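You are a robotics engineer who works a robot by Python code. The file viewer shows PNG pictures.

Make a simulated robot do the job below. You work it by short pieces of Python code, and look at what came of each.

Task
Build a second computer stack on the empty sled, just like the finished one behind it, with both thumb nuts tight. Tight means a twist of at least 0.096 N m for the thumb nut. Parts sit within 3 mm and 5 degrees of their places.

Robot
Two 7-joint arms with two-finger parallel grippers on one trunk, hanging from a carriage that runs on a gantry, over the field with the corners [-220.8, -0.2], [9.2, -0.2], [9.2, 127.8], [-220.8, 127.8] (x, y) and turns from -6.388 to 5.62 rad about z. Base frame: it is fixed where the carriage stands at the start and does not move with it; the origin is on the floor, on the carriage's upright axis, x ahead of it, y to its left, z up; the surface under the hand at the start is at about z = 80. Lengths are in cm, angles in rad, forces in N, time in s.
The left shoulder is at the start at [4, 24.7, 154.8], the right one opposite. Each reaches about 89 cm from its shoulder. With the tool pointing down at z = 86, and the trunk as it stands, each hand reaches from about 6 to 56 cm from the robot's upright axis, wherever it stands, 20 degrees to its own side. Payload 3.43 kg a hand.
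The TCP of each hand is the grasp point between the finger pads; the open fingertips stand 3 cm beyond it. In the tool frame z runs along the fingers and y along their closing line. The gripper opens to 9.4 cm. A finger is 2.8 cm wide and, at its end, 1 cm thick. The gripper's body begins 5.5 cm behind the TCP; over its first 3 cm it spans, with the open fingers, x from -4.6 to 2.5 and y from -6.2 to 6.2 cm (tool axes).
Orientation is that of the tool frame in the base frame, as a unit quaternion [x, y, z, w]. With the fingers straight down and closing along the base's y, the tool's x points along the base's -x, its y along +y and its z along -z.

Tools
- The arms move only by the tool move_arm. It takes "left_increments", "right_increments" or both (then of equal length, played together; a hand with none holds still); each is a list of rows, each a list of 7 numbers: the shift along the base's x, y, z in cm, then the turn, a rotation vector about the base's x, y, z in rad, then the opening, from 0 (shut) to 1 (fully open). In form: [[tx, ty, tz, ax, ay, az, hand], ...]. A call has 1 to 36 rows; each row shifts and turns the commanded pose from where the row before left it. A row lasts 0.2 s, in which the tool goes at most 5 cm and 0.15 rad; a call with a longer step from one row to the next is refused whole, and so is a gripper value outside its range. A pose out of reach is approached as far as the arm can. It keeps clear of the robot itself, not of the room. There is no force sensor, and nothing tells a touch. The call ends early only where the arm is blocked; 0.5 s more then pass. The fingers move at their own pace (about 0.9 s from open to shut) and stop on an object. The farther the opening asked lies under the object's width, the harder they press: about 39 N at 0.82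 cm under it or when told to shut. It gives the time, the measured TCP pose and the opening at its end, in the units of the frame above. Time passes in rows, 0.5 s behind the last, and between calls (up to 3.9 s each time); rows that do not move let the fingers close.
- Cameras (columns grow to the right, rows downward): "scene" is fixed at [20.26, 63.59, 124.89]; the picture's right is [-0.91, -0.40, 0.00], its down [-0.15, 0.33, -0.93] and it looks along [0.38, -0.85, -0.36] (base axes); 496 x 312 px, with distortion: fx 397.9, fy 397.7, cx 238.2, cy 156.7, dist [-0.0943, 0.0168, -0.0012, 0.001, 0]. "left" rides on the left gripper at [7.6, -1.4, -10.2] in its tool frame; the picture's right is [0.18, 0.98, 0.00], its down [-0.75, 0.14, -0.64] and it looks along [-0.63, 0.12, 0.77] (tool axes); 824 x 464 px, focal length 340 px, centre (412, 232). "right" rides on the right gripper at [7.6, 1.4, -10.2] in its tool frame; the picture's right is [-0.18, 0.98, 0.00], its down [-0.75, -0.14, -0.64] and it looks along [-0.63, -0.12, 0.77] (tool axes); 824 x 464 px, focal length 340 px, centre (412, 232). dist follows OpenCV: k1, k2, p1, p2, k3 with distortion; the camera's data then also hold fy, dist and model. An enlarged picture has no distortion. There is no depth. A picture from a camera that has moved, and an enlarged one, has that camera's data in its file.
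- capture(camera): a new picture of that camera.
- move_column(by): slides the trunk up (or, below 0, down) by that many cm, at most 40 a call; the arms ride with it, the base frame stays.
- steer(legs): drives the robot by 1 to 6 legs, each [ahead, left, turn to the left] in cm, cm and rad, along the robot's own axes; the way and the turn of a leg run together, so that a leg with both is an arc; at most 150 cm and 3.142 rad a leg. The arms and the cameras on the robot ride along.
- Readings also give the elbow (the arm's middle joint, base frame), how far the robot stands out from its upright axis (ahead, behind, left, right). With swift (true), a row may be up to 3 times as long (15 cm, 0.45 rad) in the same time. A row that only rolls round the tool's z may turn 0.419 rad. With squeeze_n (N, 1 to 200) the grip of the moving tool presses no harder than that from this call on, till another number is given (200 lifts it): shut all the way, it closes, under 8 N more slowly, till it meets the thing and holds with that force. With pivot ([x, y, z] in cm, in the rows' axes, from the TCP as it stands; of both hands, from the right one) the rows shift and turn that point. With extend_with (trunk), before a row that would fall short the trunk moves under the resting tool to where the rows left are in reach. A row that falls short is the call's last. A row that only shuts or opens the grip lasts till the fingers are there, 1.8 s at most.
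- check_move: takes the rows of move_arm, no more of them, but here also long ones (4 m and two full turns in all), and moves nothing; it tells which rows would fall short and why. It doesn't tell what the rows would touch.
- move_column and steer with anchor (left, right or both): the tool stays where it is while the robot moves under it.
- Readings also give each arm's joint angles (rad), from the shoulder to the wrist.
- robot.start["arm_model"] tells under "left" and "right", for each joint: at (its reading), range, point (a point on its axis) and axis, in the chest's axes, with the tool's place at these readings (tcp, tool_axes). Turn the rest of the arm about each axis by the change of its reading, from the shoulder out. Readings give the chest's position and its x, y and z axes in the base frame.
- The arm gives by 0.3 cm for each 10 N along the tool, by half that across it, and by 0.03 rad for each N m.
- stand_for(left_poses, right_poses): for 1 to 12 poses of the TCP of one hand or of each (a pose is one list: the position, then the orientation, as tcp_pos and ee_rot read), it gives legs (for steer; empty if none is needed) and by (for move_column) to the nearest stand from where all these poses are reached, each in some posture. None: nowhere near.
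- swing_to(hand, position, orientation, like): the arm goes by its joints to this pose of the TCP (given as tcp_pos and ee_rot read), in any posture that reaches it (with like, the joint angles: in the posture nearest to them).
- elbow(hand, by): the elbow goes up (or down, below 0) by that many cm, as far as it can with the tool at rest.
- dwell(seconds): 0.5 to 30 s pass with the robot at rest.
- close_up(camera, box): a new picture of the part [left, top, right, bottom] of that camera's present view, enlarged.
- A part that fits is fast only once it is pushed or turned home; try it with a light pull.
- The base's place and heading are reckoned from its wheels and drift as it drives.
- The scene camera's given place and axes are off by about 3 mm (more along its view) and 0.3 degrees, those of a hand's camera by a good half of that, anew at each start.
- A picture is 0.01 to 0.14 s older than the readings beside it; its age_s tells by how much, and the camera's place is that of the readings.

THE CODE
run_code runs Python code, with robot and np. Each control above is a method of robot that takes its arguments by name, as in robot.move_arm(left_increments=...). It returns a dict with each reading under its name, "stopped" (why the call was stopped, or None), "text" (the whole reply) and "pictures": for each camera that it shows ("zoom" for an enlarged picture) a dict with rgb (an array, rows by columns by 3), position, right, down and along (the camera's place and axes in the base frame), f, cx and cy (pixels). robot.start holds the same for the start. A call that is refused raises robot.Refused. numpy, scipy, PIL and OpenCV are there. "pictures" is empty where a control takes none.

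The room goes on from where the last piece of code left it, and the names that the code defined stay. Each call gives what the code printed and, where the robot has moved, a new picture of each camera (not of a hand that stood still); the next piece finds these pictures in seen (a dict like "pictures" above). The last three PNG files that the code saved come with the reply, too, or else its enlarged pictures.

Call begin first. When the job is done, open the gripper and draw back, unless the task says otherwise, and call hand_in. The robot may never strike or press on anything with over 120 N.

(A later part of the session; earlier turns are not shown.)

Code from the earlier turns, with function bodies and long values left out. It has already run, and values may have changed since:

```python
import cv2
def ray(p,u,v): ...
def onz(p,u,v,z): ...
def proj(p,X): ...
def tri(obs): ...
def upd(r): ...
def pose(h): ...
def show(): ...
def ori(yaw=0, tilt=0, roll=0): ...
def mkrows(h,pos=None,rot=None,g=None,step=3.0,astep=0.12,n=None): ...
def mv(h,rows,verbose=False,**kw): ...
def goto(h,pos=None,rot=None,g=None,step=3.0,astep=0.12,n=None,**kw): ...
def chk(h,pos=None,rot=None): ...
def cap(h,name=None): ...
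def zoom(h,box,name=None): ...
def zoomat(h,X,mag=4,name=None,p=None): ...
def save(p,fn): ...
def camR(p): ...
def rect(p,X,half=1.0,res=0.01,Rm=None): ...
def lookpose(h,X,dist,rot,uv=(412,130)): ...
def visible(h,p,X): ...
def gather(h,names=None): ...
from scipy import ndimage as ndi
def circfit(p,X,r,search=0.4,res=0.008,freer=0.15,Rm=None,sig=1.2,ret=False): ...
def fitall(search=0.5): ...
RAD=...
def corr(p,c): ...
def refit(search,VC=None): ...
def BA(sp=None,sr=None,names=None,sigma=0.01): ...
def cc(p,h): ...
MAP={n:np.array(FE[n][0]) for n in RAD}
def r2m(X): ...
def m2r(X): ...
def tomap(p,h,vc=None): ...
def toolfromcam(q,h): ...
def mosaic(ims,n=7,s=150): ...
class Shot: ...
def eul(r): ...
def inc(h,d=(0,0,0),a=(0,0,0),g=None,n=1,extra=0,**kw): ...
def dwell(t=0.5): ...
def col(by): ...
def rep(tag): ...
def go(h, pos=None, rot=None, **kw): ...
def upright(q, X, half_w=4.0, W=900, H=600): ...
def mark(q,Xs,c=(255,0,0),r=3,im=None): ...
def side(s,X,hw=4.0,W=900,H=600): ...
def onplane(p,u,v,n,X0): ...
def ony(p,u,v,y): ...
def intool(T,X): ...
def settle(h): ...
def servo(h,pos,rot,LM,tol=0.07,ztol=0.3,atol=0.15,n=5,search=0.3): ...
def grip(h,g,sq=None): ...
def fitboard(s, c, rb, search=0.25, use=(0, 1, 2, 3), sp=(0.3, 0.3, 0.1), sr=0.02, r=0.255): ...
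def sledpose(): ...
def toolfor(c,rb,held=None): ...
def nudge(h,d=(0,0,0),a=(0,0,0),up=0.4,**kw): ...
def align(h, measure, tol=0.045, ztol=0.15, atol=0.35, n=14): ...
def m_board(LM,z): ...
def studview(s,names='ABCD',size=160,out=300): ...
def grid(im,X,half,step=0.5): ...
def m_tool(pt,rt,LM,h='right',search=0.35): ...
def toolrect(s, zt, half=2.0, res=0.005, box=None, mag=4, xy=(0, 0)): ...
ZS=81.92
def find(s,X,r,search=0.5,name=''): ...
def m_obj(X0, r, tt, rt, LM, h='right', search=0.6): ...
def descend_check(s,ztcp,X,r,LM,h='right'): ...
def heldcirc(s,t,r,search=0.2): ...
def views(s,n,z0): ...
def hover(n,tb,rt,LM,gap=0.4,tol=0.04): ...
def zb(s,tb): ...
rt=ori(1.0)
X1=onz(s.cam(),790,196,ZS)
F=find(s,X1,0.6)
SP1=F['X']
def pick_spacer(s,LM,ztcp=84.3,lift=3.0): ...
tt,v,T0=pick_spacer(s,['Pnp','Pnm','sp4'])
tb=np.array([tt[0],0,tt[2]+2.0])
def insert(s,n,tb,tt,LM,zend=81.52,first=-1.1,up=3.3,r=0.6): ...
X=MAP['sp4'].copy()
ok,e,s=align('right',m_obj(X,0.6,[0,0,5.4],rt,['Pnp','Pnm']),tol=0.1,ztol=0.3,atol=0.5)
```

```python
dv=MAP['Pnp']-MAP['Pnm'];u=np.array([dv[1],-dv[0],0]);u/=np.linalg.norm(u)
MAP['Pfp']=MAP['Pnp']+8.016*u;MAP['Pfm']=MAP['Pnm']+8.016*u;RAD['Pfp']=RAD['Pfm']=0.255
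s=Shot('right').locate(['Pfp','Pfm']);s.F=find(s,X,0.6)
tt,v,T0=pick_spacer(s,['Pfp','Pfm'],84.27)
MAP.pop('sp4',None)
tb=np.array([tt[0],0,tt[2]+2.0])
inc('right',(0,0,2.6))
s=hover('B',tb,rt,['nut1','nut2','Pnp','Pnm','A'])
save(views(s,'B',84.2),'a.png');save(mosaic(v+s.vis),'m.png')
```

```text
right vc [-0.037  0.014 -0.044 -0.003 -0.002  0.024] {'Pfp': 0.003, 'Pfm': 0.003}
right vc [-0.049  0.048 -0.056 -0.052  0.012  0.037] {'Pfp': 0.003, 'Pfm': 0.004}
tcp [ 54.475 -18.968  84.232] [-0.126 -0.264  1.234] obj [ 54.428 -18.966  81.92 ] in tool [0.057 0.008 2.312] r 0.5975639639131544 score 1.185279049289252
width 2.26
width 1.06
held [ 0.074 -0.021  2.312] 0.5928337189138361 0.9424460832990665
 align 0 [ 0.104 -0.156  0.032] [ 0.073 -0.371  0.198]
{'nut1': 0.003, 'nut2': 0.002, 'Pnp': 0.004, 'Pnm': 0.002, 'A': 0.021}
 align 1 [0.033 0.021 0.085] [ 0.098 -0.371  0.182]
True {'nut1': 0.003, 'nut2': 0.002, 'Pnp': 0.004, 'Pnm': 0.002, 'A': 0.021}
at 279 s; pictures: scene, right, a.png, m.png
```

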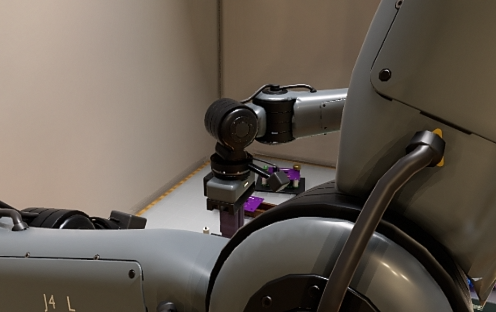

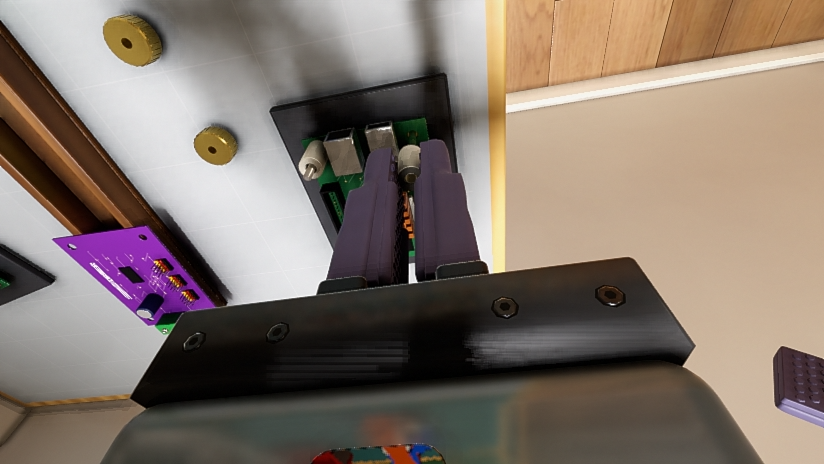

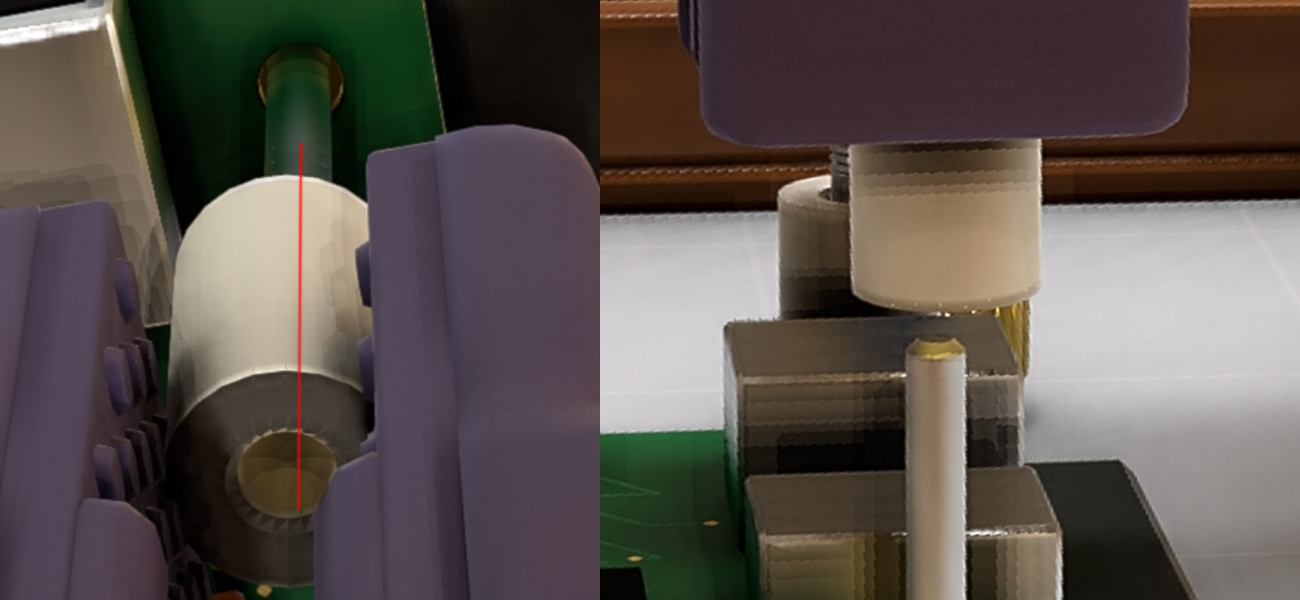

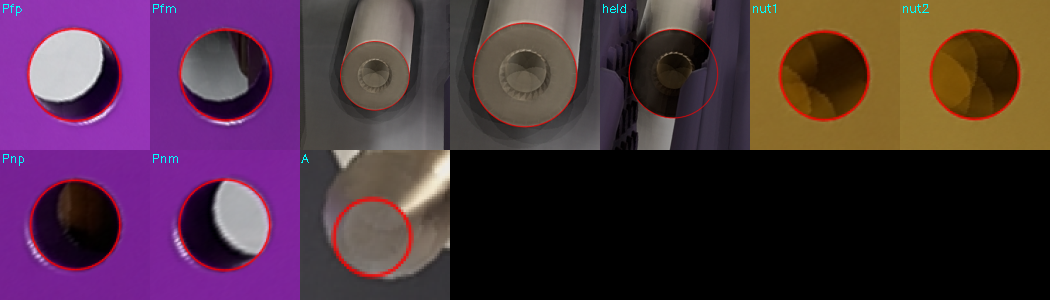

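```python
tb=np.array([tt[0]+0.02,-0.02,tt[2]+2.0]);LMb=['nut1','nut2','Pnp','Pnm']
ok,e,s=align('right',m_tool(MAP['B']+[0,0,0.4]-rt.apply(tb),rt,LMb),tol=0.035,ztol=0.15,atol=0.45);print(ok)
save(views(s,'B',84.2),'b.png')
if ok: insert(s,'B',tb,tt,LMb,zend=81.53,up=2.9)
```

```text
align 0 [0.044 0.037 0.063] [ 0.056 -0.398  0.208]
 align 1 [ 0.044 -0.076 -0.046] [-0.177  0.037 -0.286]
 align 2 [-0.076 -0.13  -0.072] [-0.139  0.051 -0.287]
 align 3 [-0.018 -0.047 -0.018] [0.321 0.251 0.209]
 align 4 [-0.026  0.009  0.02 ] [-0.16   0.047  0.205]
True
right vc [ 0.039 -0.048  0.1    0.037  0.098  0.07 ] {'nut1': 0.006, 'nut2': 0.005, 'Pnp': 0.001, 'Pnm': 0.001}
held [ 0.063 -0.021  2.312] 0.5911437006329959 0.8890281740699266
[44.849  9.081 84.218] [44.848  9.127 83.084]
width 1.83
at 290 s; pictures: scene, right, b.png, a.png
```

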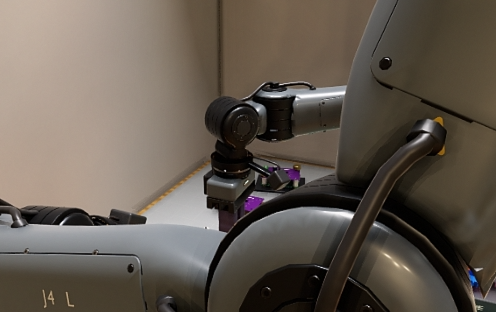

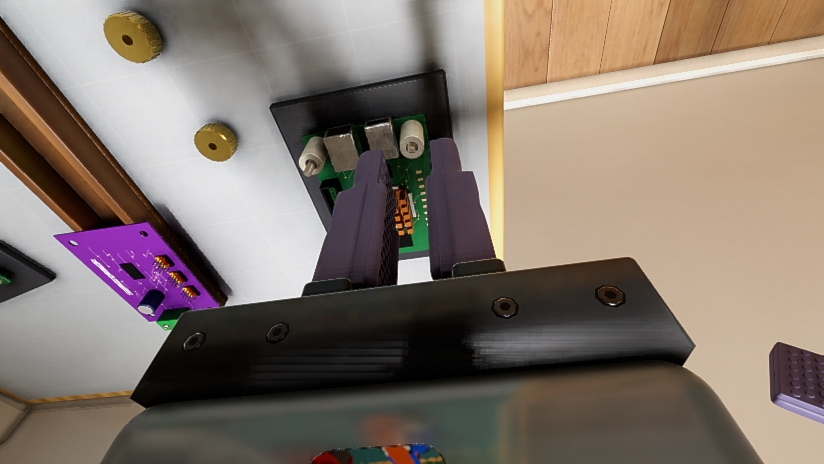

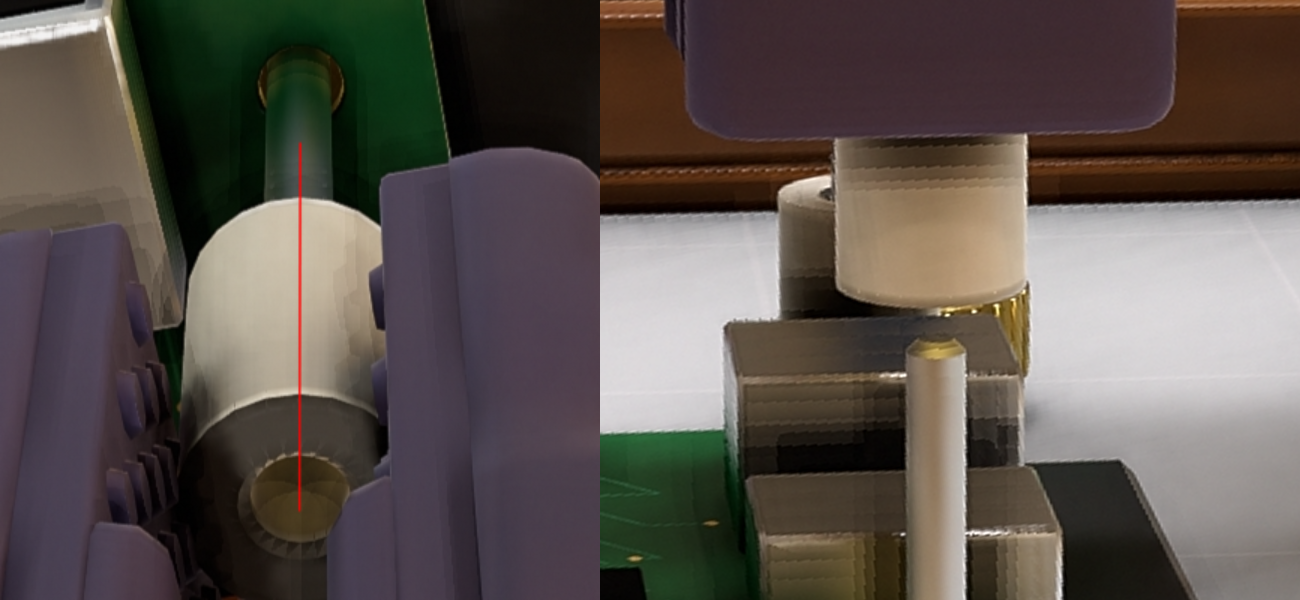

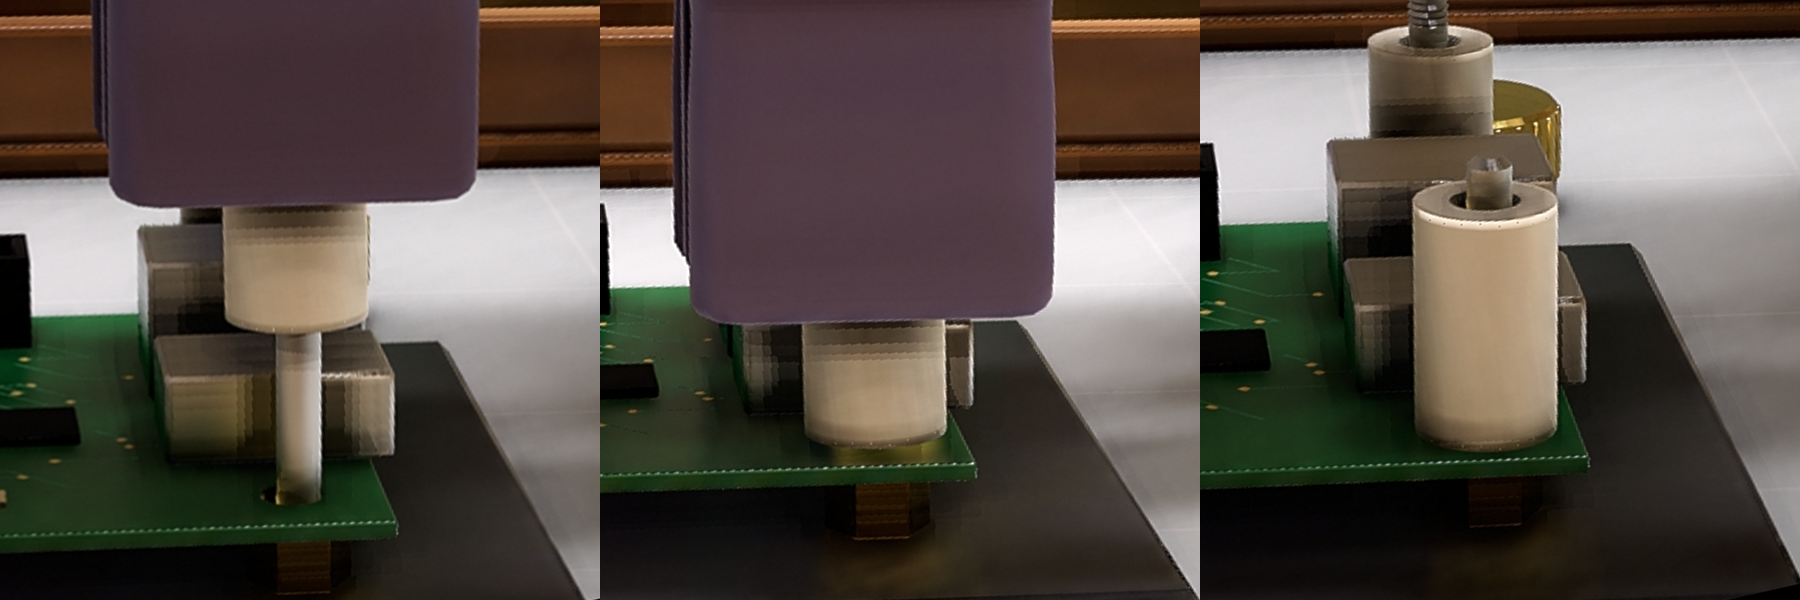

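```python
rt2=ori(1.0,22)
# top centre of the spacer in the tool when gripped
G=SP1+[0,0,-0.33];ptg=G-rt2.apply([0,0,2.62]);print(ptg)
inc('right',(0,0,1.6),g=0.34)
c=chk('right',ptg+[-3,0,6],rt2);c=chk('right',ptg+[0,0,3],rt2)
go('right',[58,6.4,90],ori(1,15));go('right',ptg+[-2,0,5],rt2);settle('right');show()
```

```text
[68.427  6.364 84.019]
every row is in reach
every row is in reach
left [49.1  26.14 93.24] z [ 0.003 -0.818 -0.575] y [1.    0.003 0.002] w 9.38 elb [21.1, 49.11, 113.65] q [0.18, 0.244, -0.115, 1.241, -1.44, -0.337, -0.164]
right [66.16  6.41 88.95] z [ 0.379  0.009 -0.925] y [-0.019  1.     0.002] w 3.15 elb [28.57, -10.41, 116.17] q [0.429, 0.127, -0.614, 1.098, -0.267, -1.037, 0.827]
t 293.8 chest [8.19, 16.78, 145.88] base [8.47, 16.71, -0.005]
at 294 s; pictures: scene, right
```

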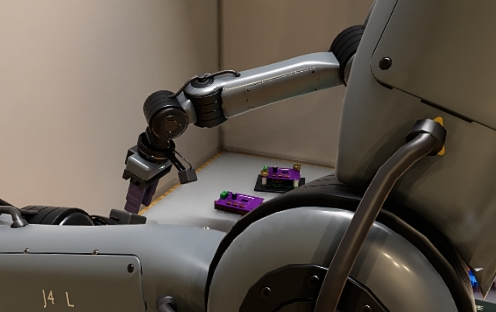

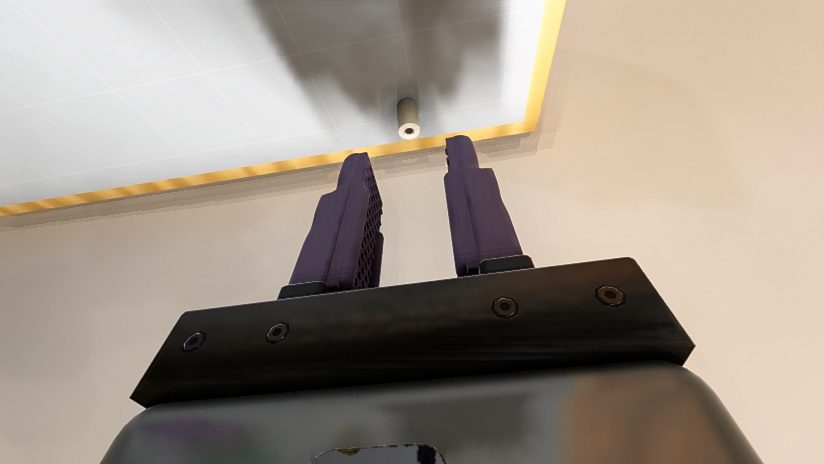

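```python
go('right',ptg+[0,0,3],rt2);settle('right')
tt0=rt2.inv().apply(SP1-(ptg+[0,0,3]))
ok,e,s=align('right',m_obj(SP1,0.6,tt0,rt2,[]),tol=0.12,ztol=0.3,atol=0.5)
s,t=descend_check(s,ptg[2],SP1,0.6,[]);save(mosaic(s.vis),'m.png')
sl=Shot('left');U=side(sl,SP1,4,900,600);save(U,'a.png');print(rt2.inv().apply(SP1-ptg))
```

```text
obj [69.515  6.323 81.92 ] r 0.605 score 1.06 
 align 0 [-0.049 -0.142 -0.199] [ 0.002 -0.154  0.315]
   obj [69.353  6.459 81.92 ] r 0.6 score 1.04 
 align 1 [-0.194 -0.02   0.089] [ 0.025 -0.148  0.226]
   obj [69.248  6.311 81.92 ] r 0.6 score 0.99 
 align 2 [-0.057 -0.108  0.022] [ 0.123 -0.171 -0.256]
   obj [69.537  6.435 81.92 ] r 0.6 score 1.01 
 align 3 [-0.14   0.013  0.054] [-0.105  0.263  0.13 ]
   obj [69.418  6.382 81.92 ] r 0.6 score 0.96 
 align 4 [-0.035 -0.015  0.033] [-0.165  0.222  0.091]
tcp [68.396  6.364 84.087] [  0.353 -22.283   0.755] obj [69.49   6.365 81.92 ] in tool [-0.191 -0.022  2.42 ] r 0.6061262403364545 score 0.9996100503047569
[-0.124 -0.     2.314]
at 302 s; pictures: scene, right, left, m.png, a.png
```

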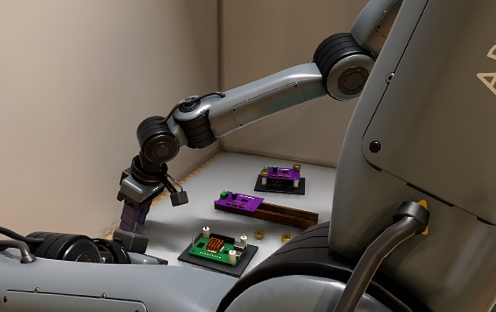

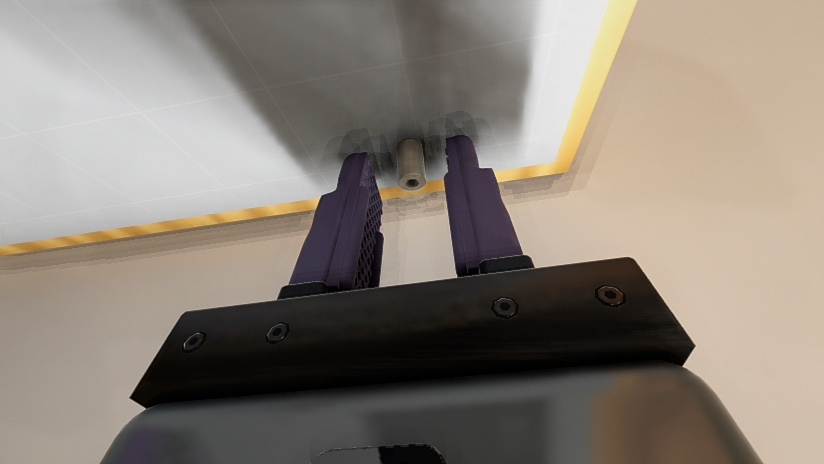

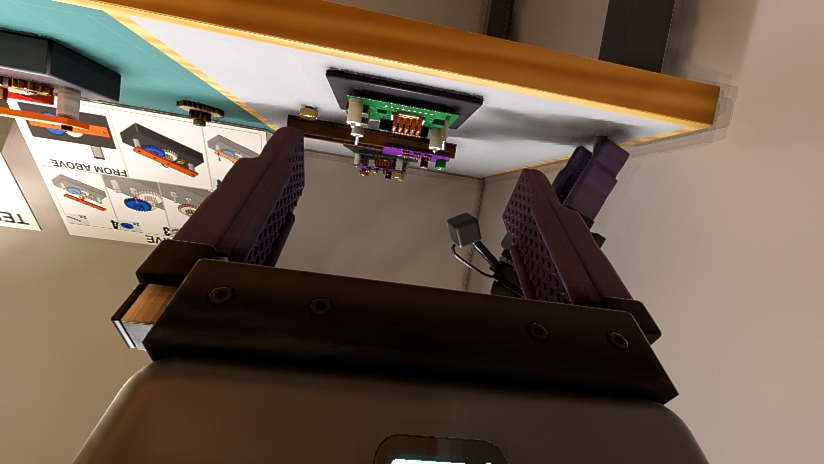

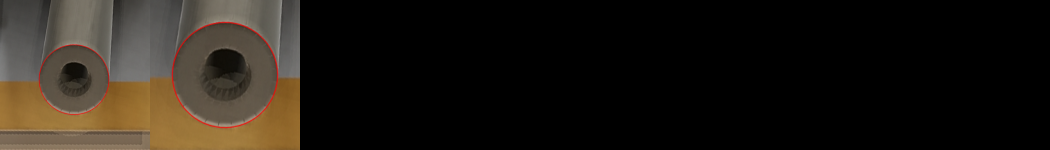

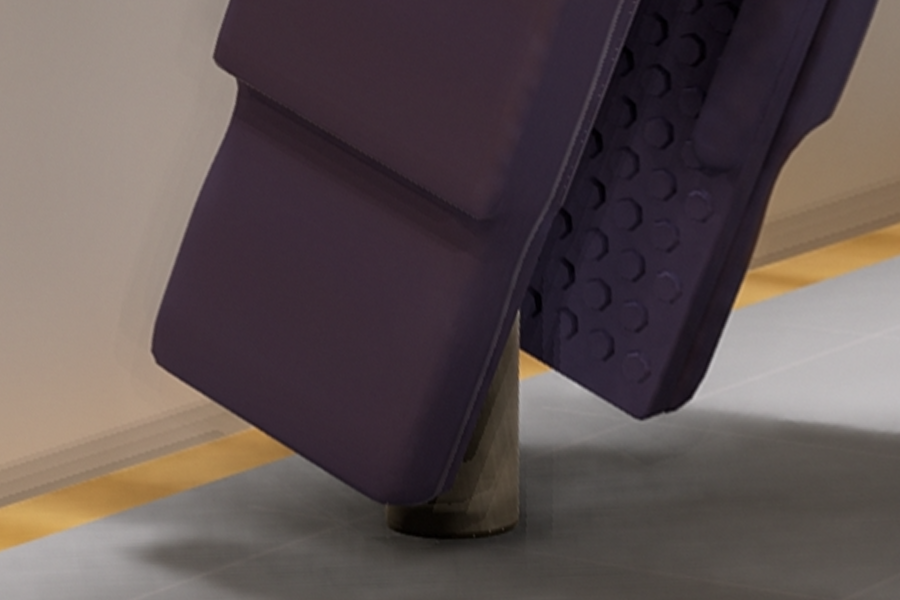

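```python
T0=s.tool();Rrel=T0[1].inv()   # spacer frame (upright) in the tool
def heldcirc(s,t,r,search=0.2):
    T=s.tool();F=s.circ(T[0]+T[1].apply(t),r,search,'held',Rm=(T[1]*RREL).as_matrix(),freer=0.01);tt=intool(T,F['X']);print('held',tt,F['r'],F['score']);return tt
RREL=Rrel
grip('right',0.19,8);grip('right',0,8);col(3.0);dwell()
s=Shot('right');tt=heldcirc(s,[-0.16,0,2.37],0.6);v=s.vis
tb=tt+RREL.apply([0,0,-2.0]);tb[1]=-0.02;print(tb)
inc('right',(-3,0,2.5),n=2)
s=hover('D',tb,rt2,['Pnp','Pnm','Pfp','Pfm','C'],gap=0.5,tol=0.06)
save(views(s,'D',84.8),'a.png');save(mosaic(v+s.vis),'m.png')
```

```text
width 1.87
width 1.05
held [-0.172 -0.034  2.375] 0.6023928325219429 0.7673470412340555
[ 0.586 -0.02   4.225]
 align 0 [ 0.082 -0.051 -0.169] [ 0.111 -0.361 -0.51 ]
 align 1 [-0.055 -0.026 -0.047] [-0.156  0.136 -0.048]
 align 2 [-0.245  0.18   0.055] [-0.119  0.064  0.076]
 align 3 [ 0.183 -0.246  0.001] [-0.079  0.136  0.009]
 align 4 [-0.118  0.072  0.058] [ 0.106 -0.352  0.008]
 align 5 [0.044 0.025 0.01 ] [ 0.019 -0.21  -0.044]
True {'Pfp': 0.004, 'Pfm': 0.003, 'C': 0.004}
at 318 s; pictures: scene, right, left, a.png, m.png
```

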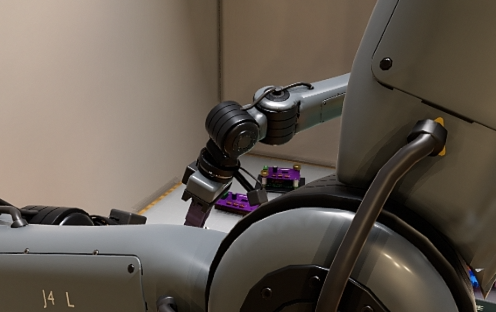

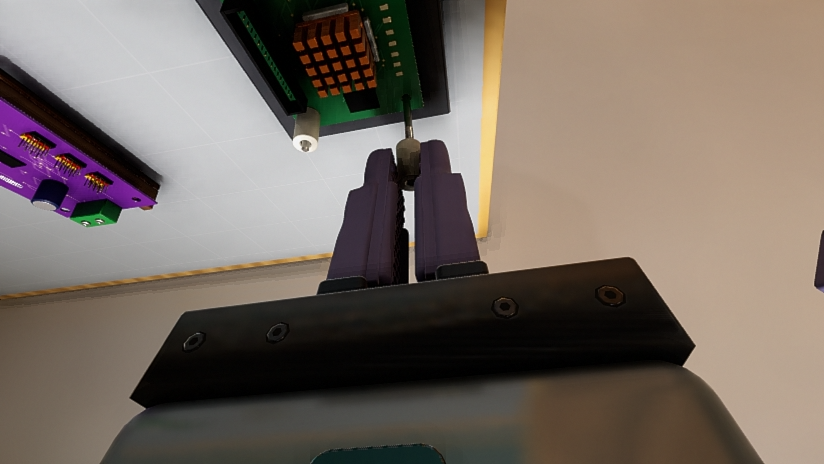

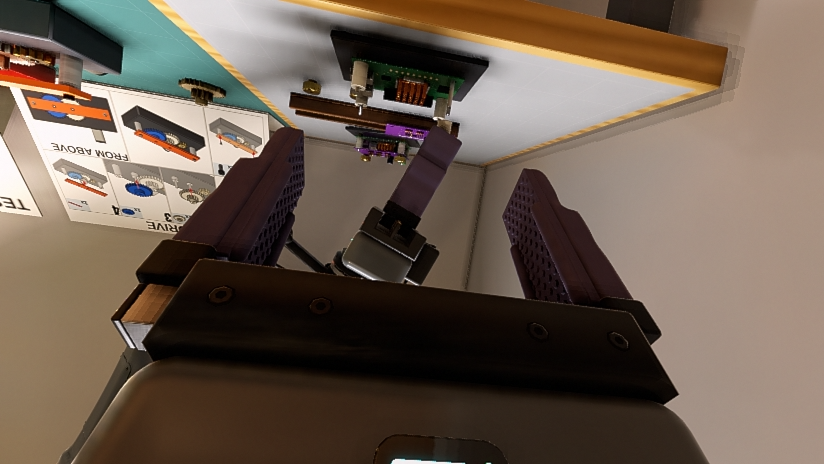

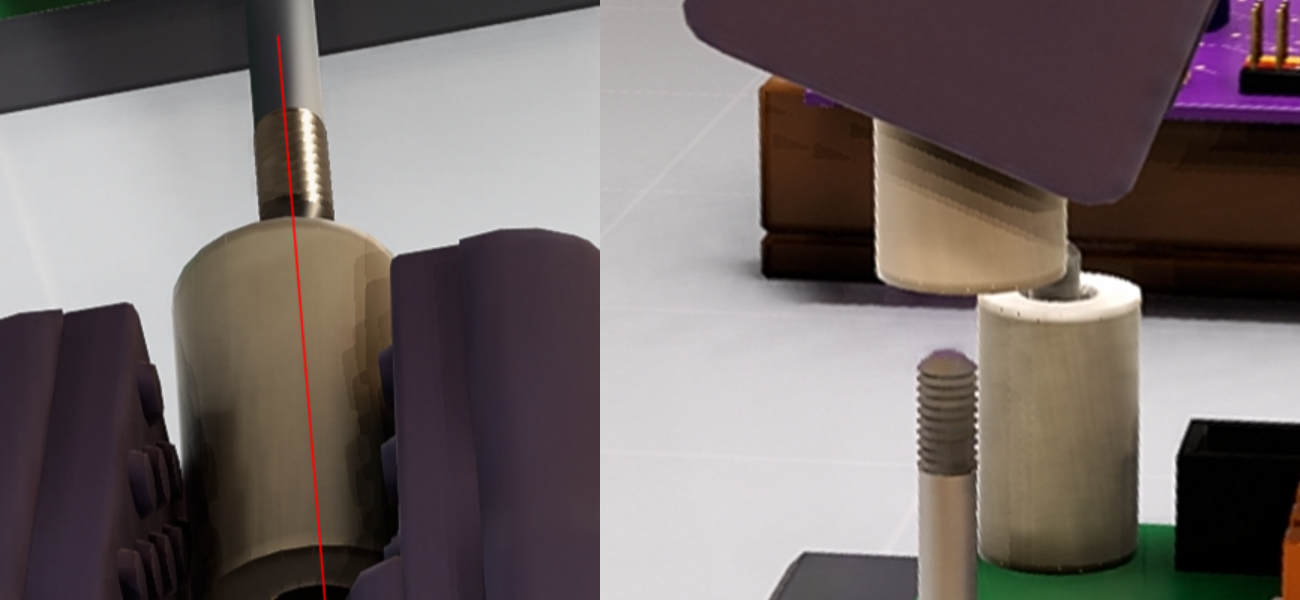

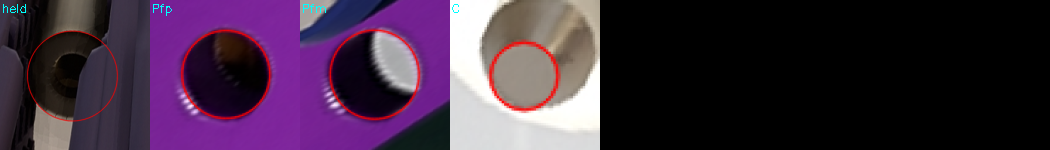

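```python
def vplane(q,X,z0,z1,hw=1.2,res=0.005):
    a=np.array(X,float)-q['position'];a[2]=0;a/=np.linalg.norm(a);n=np.array([a[1],-a[0],0])
    ss=np.arange(-hw,hw+1e-9,res);zz=np.arange(z1,z0-1e-9,-res)
    Pts=np.array([X[0],X[1],0])+ss[None,:,None]*n+zz[:,None,None]*np.array([0,0,1.])
    uv=proj(q,Pts.reshape(-1,3)).astype(np.float32).reshape(len(zz),len(ss),2)
    return cv2.remap(q['rgb'],uv[...,0]-.5,uv[...,1]-.5,cv2.INTER_CUBIC),ss,zz,n
def edges(im,ss,zz,z0,z1,r,search=0.3,which=(-1,1),s0=0,draw=None):
    rows=(zz>=z0)&(zz<=z1);L=np.sqrt(im[rows].astype(float)+4)
    g=np.linalg.norm(ndi.gaussian_filter(L,(2,1.5,0),order=(0,1,0)),axis=-1);pr=np.sqrt(g+0.01).mean(0)
    cs=s0+np.arange(-search,search,0.002);sc=sum(np.interp(cs+w*r,ss,pr) for w in which);c=cs[sc.argmax()]
    if draw is not None:
        for w in which:
            u=int(round((c+w*r-ss[0])/(ss[1]-ss[0])));i=np.where(rows)[0];cv2.line(draw,(u,i[0]),(u,i[-1]),(255,0,0),1)
    return c
def direct(n,zbot,rp=0.598,prow=(0.12,0.42),srow=(-1.5,-0.95),rwhich=(-1,),rrow=None):
    X=MAP[n];A=[];b=[];ims=[]
    for h in('left','right'):
        s=Shot(h);q=s.cam(s.zoom(X+[0,0,0.0],5 if h=='left' else 4.5,reuse=False));im,ss,zz,nn=vplane(q,X,X[2]-1.8,X[2]+1.8);dr=im.copy()
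        c0=edges(im,ss,zz,X[2]+srow[0],X[2]+srow[1],0.19,0.25,draw=dr)
        pr_=prow if h=='left' or rrow is None else rrow
        c1=edges(im,ss,zz,zbot+pr_[0],zbot+pr_[1],rp,0.25,(-1,1) if h=='left' else rwhich,c0,draw=dr)
        A.append(nn[:2]);b.append(c1-c0);ims.append(dr)
    return np.linalg.solve(np.array(A),np.array(b)),np.hstack(ims)
d,im=direct('D',84.9,rwhich=(-1,));print(d);save(im,'a.png')
```

```text
[-0.123 -0.16 ]
at 318 s; pictures: a.png
```

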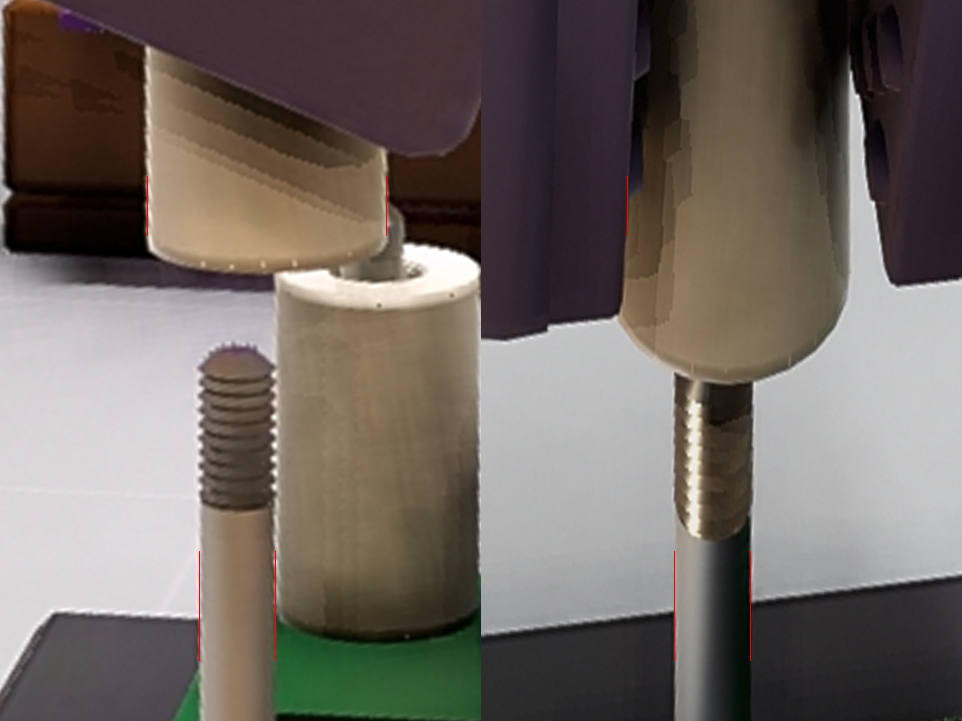

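```python
def m_direct(n,zbot,**kw):
    def f():
        d,im=direct(n,zbot,**kw);return np.array([-d[0],-d[1],0]),np.zeros(3),im
    return f
ok,e,im=align('right',m_direct('D',84.9,rwhich=(1,)),tol=0.035);print(ok);save(im,'a.png')
```

```text
align 0 [0.138 0.072 0.   ] [0. 0. 0.]
 align 1 [-0.009  0.124  0.   ] [0. 0. 0.]
 align 2 [0.088 0.005 0.   ] [0. 0. 0.]
 align 3 [ 0.001 -0.135  0.   ] [0. 0. 0.]
 align 4 [-0.025 -0.042  0.   ] [0. 0. 0.]
 align 5 [0.059 0.02  0.   ] [0. 0. 0.]
 align 6 [0.032 0.017 0.   ] [0. 0. 0.]
 align 7 [ 0.047 -0.049  0.   ] [0. 0. 0.]
 align 8 [-0.089 -0.099  0.   ] [0. 0. 0.]
 align 9 [0.049 0.104 0.   ] [0. 0. 0.]
 align 10 [-0.02  -0.072  0.   ] [0. 0. 0.]
 align 11 [0.081 0.023 0.   ] [0. 0. 0.]
 align 12 [-0.021 -0.112  0.   ] [0. 0. 0.]
 align 13 [0.038 0.125 0.   ] [0. 0. 0.]
False
at 337 s; pictures: scene, a.png
```

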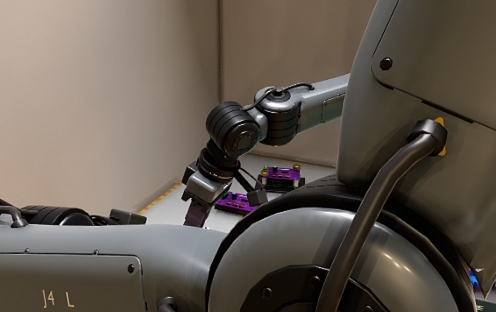

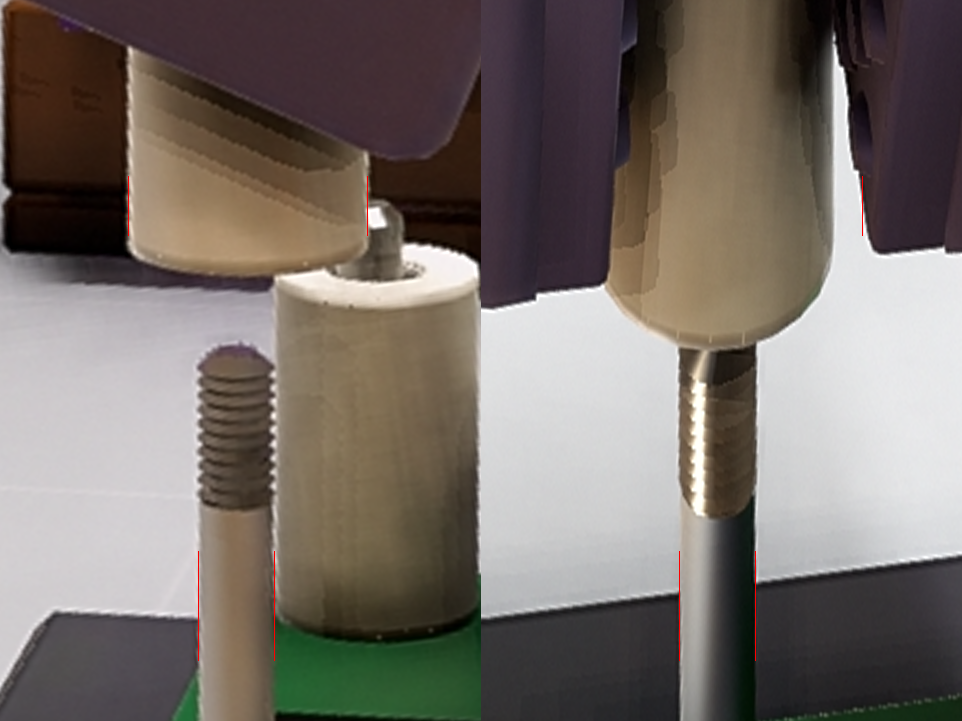

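```python
def direct(n,zbot,rp=0.598,prow=(0.12,0.42),srow=(-1.5,-0.95),rwhich=(1,),rrow=None,rsearch=0.11):
    X=MAP[n];A=[];b=[];ims=[]
    for h in('left','right'):
        s=Shot(h);q=s.cam(s.zoom(X+[0,0,0.0],5 if h=='left' else 4.5,reuse=False));im,ss,zz,nn=vplane(q,X,X[2]-1.8,X[2]+1.8);dr=im.copy()
        c0=edges(im,ss,zz,X[2]+srow[0],X[2]+srow[1],0.19,0.25,draw=dr)
        pr_=prow if h=='left' or rrow is None else rrow
        c1=edges(im,ss,zz,zbot+pr_[0],zbot+pr_[1],rp,0.25 if h=='left' else rsearch,(-1,1) if h=='left' else rwhich,c0,draw=dr)
        A.append(nn[:2]);b.append(c1-c0);ims.append(dr)
    return np.linalg.solve(np.array(A),np.array(b)),np.hstack(ims)
ok,e,im=align('right',m_direct('D',84.9,rrow=(0.02,0.25),rsearch=0.1),tol=0.04,n=8);print(ok);save(im,'a.png')
```

```text
align 0 [ 0.064 -0.029  0.   ] [0. 0. 0.]
 align 1 [-0.067 -0.037  0.   ] [0. 0. 0.]
 align 2 [0.033 0.009 0.   ] [0. 0. 0.]
True
at 340 s; pictures: scene, a.png
```

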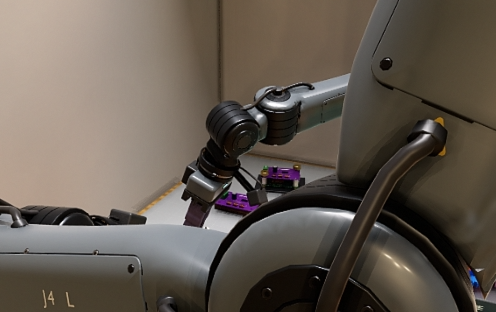

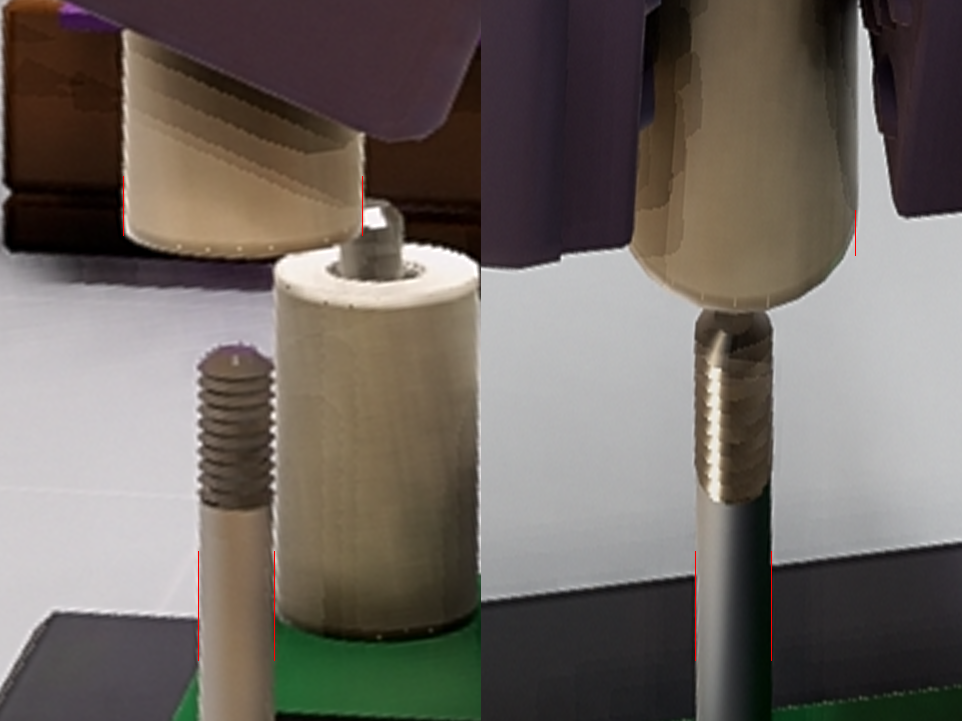

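```python
col(-1.3);dwell()
s=Shot('right').locate(['Pfp','Pfm','C']);heldcirc(s,tt,0.6)
d,im=direct('D',83.7,srow=(-1.7,-1.3));print(d);save(im,'a.png')
```

```text
right vc [-0.    -0.03   0.011  0.006  0.142 -0.097] {'Pfp': 0.007, 'Pfm': 0.004, 'C': 0.002}
held [-0.173 -0.032  2.375] 0.6027680391685981 0.7952163344821004
[-0.038 -0.063]
at 341 s; pictures: scene, right, left, a.png
```

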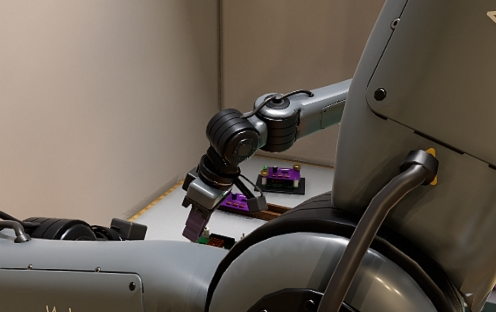

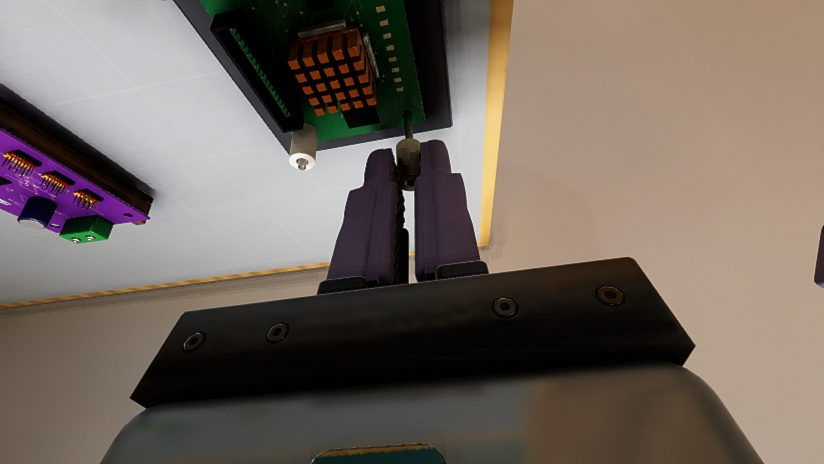

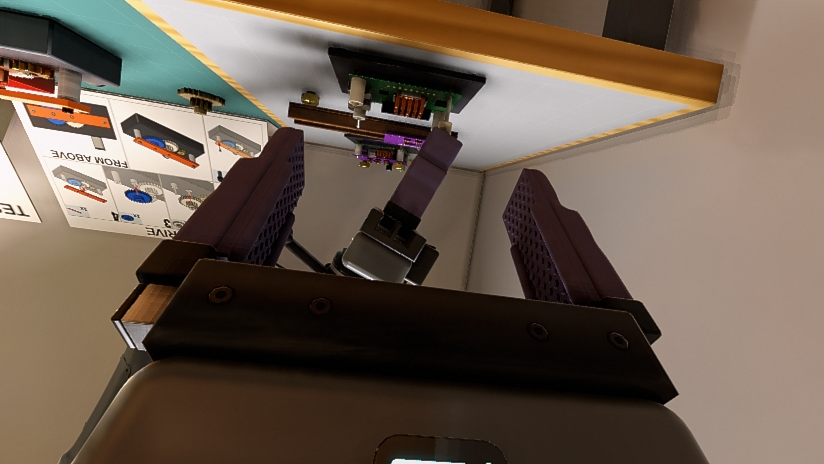

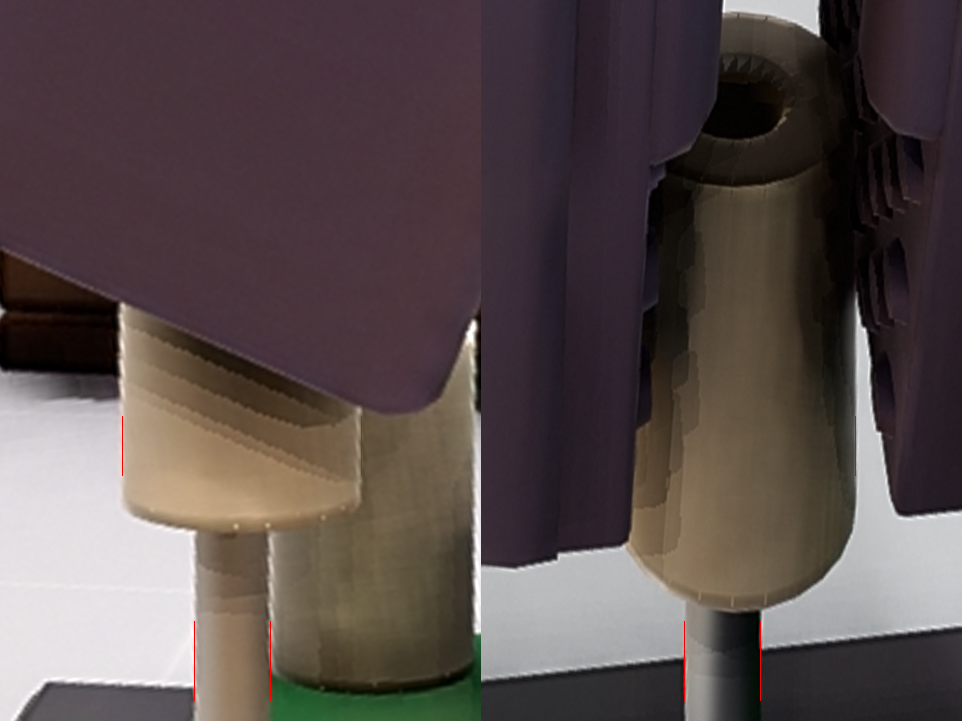

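```python
col(-2.05);dwell()
sl=Shot('left');U1=side(sl,[52.5,9.2,82.7],3,700,600)
grip('right',0.19);col(3.6);dwell()
inc('right',(0,0,1.5))
go('right',[48.9,3,90.5],ori(0,0),g=0.9);settle('right')
sl=Shot('left');U2=side(sl,[48.9,6.5,82.7],6.5,1100,600);save(np.hstack([U1['rgb'],U2['rgb']]),'a.png')
s=Shot('right').locate(['nut1','Pnp','Pnm','Pfp','Pfm'])
s.vis=[]
for n in 'ABCD':
    F=s.circ(MAP[n],RAD[n],0.15,n);print(n,F['X']-MAP[n],F['r'])
save(mosaic(s.vis),'m.png');show()
```

```text
width 1.75
right vc [-0.024 -0.058  0.068 -0.024  0.149  0.023] {'nut1': 0.007, 'Pnp': 0.007, 'Pnm': 0.005, 'Pfp': 0.082, 'Pfm': 0.005}
A [-0.126  0.138  0.   ] 0.10977154469514454
B [0.005 0.027 0.   ] 0.11247912527696552
C [0.015 0.011 0.   ] 0.10873742083429566
D [ 0.169 -0.165  0.   ] 0.07011670629739501
left [49.23 26.28 93.29] z [ 0.003 -0.818 -0.575] y [1.    0.003 0.002] w 9.38 elb [21.06, 49.07, 113.96] q [0.176, 0.243, -0.11, 1.25, -1.445, -0.34, -0.157]
right [49.24  3.21 90.52] z [ 0.  0. -1.] y [0.002 1.    0.   ] w 8.48 elb [15.49, -7.01, 112.07] q [0.005, -0.012, -0.178, 1.58, -0.524, -1.59, 0.7]
t 347.8 chest [8.23, 16.81, 145.9] base [8.47, 16.71, -0.005]
at 348 s; pictures: scene, right, left, a.png, m.png
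```

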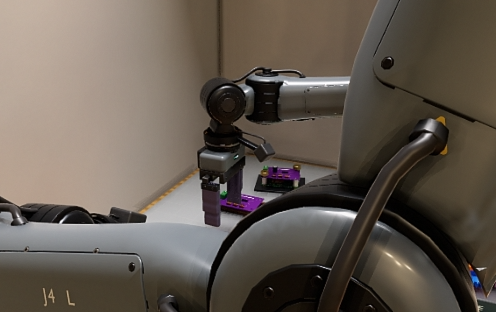

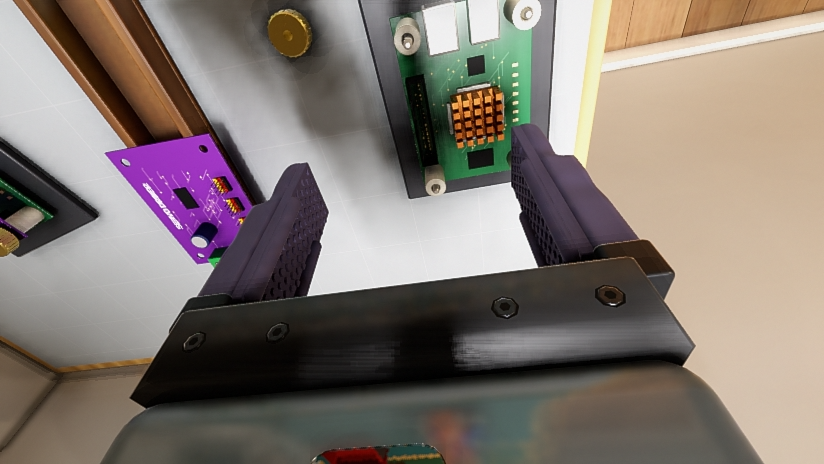

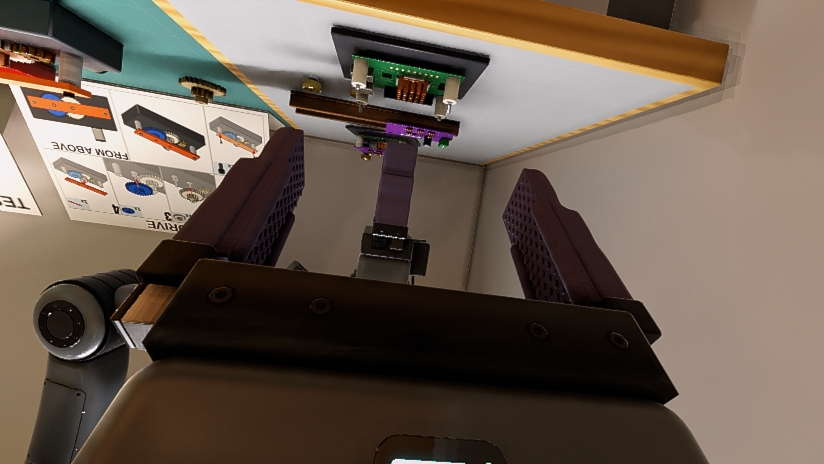

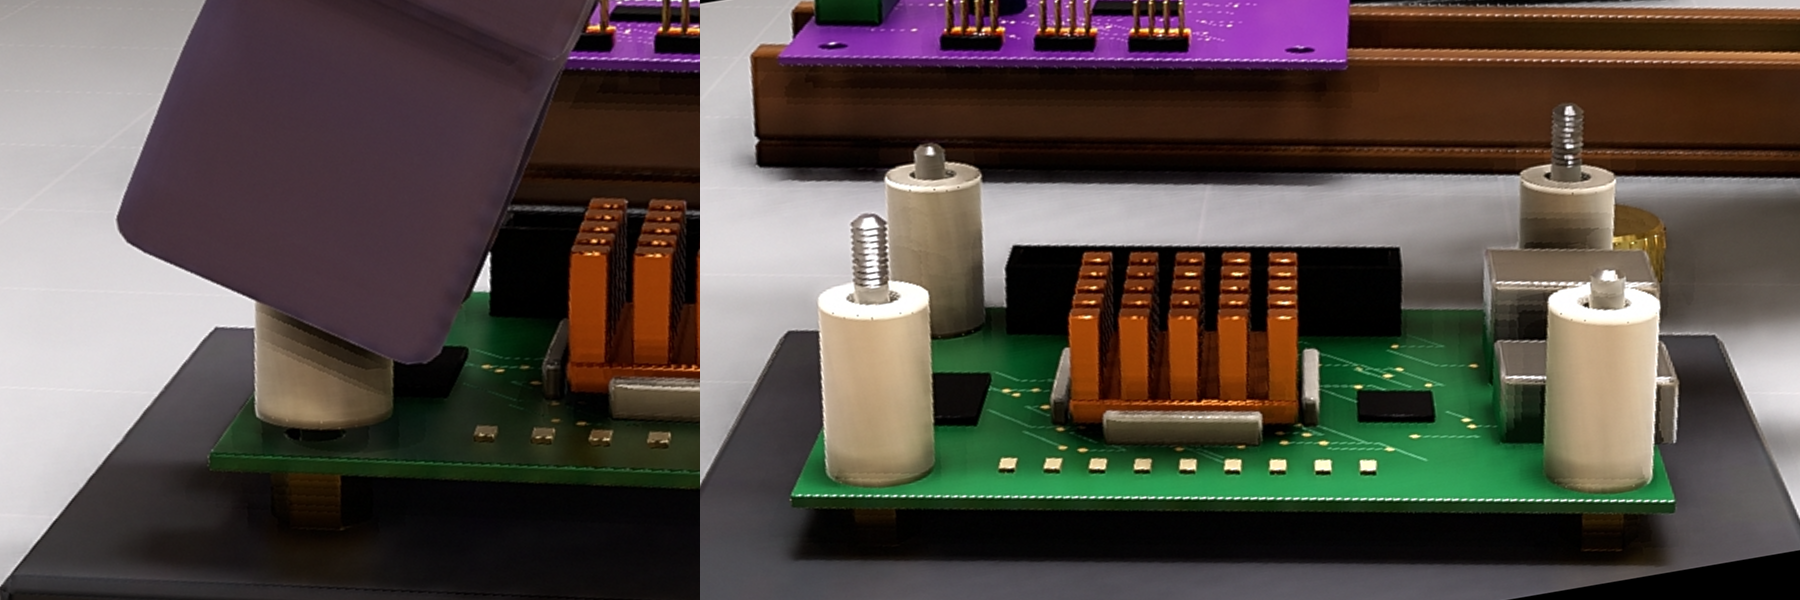

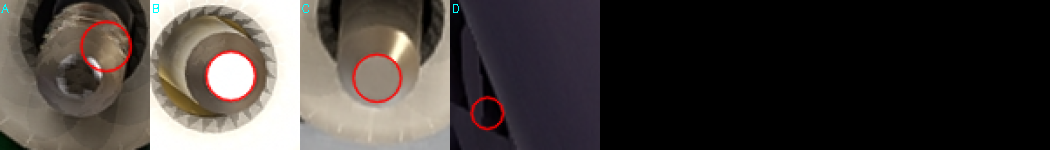

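```python
go('right',[48.87,6.54,88.2],ori(1.0),g=0.8);settle('right')
sref=Shot('right').locate(['nut1','Pnp','Pnm','Pfp','Pfm','B','C','D']);print(sref.tool()[0])
q=sref.cam();im=grid(rect(q,[50,4,80.0],11,0.025),[50,4],11,2);save(im,'a.png')
```

```text
right vc [-0.002 -0.124  0.056 -0.075  0.119 -0.226] {'nut1': 0.002, 'Pnp': 0.003, 'Pnm': 0.006, 'Pfp': 0.007, 'Pfm': 0.005, 'B': 0.002, 'C': 0.003, 'D': 0.007}
[48.704  6.365 88.184]
at 349 s; pictures: scene, right, a.png
```

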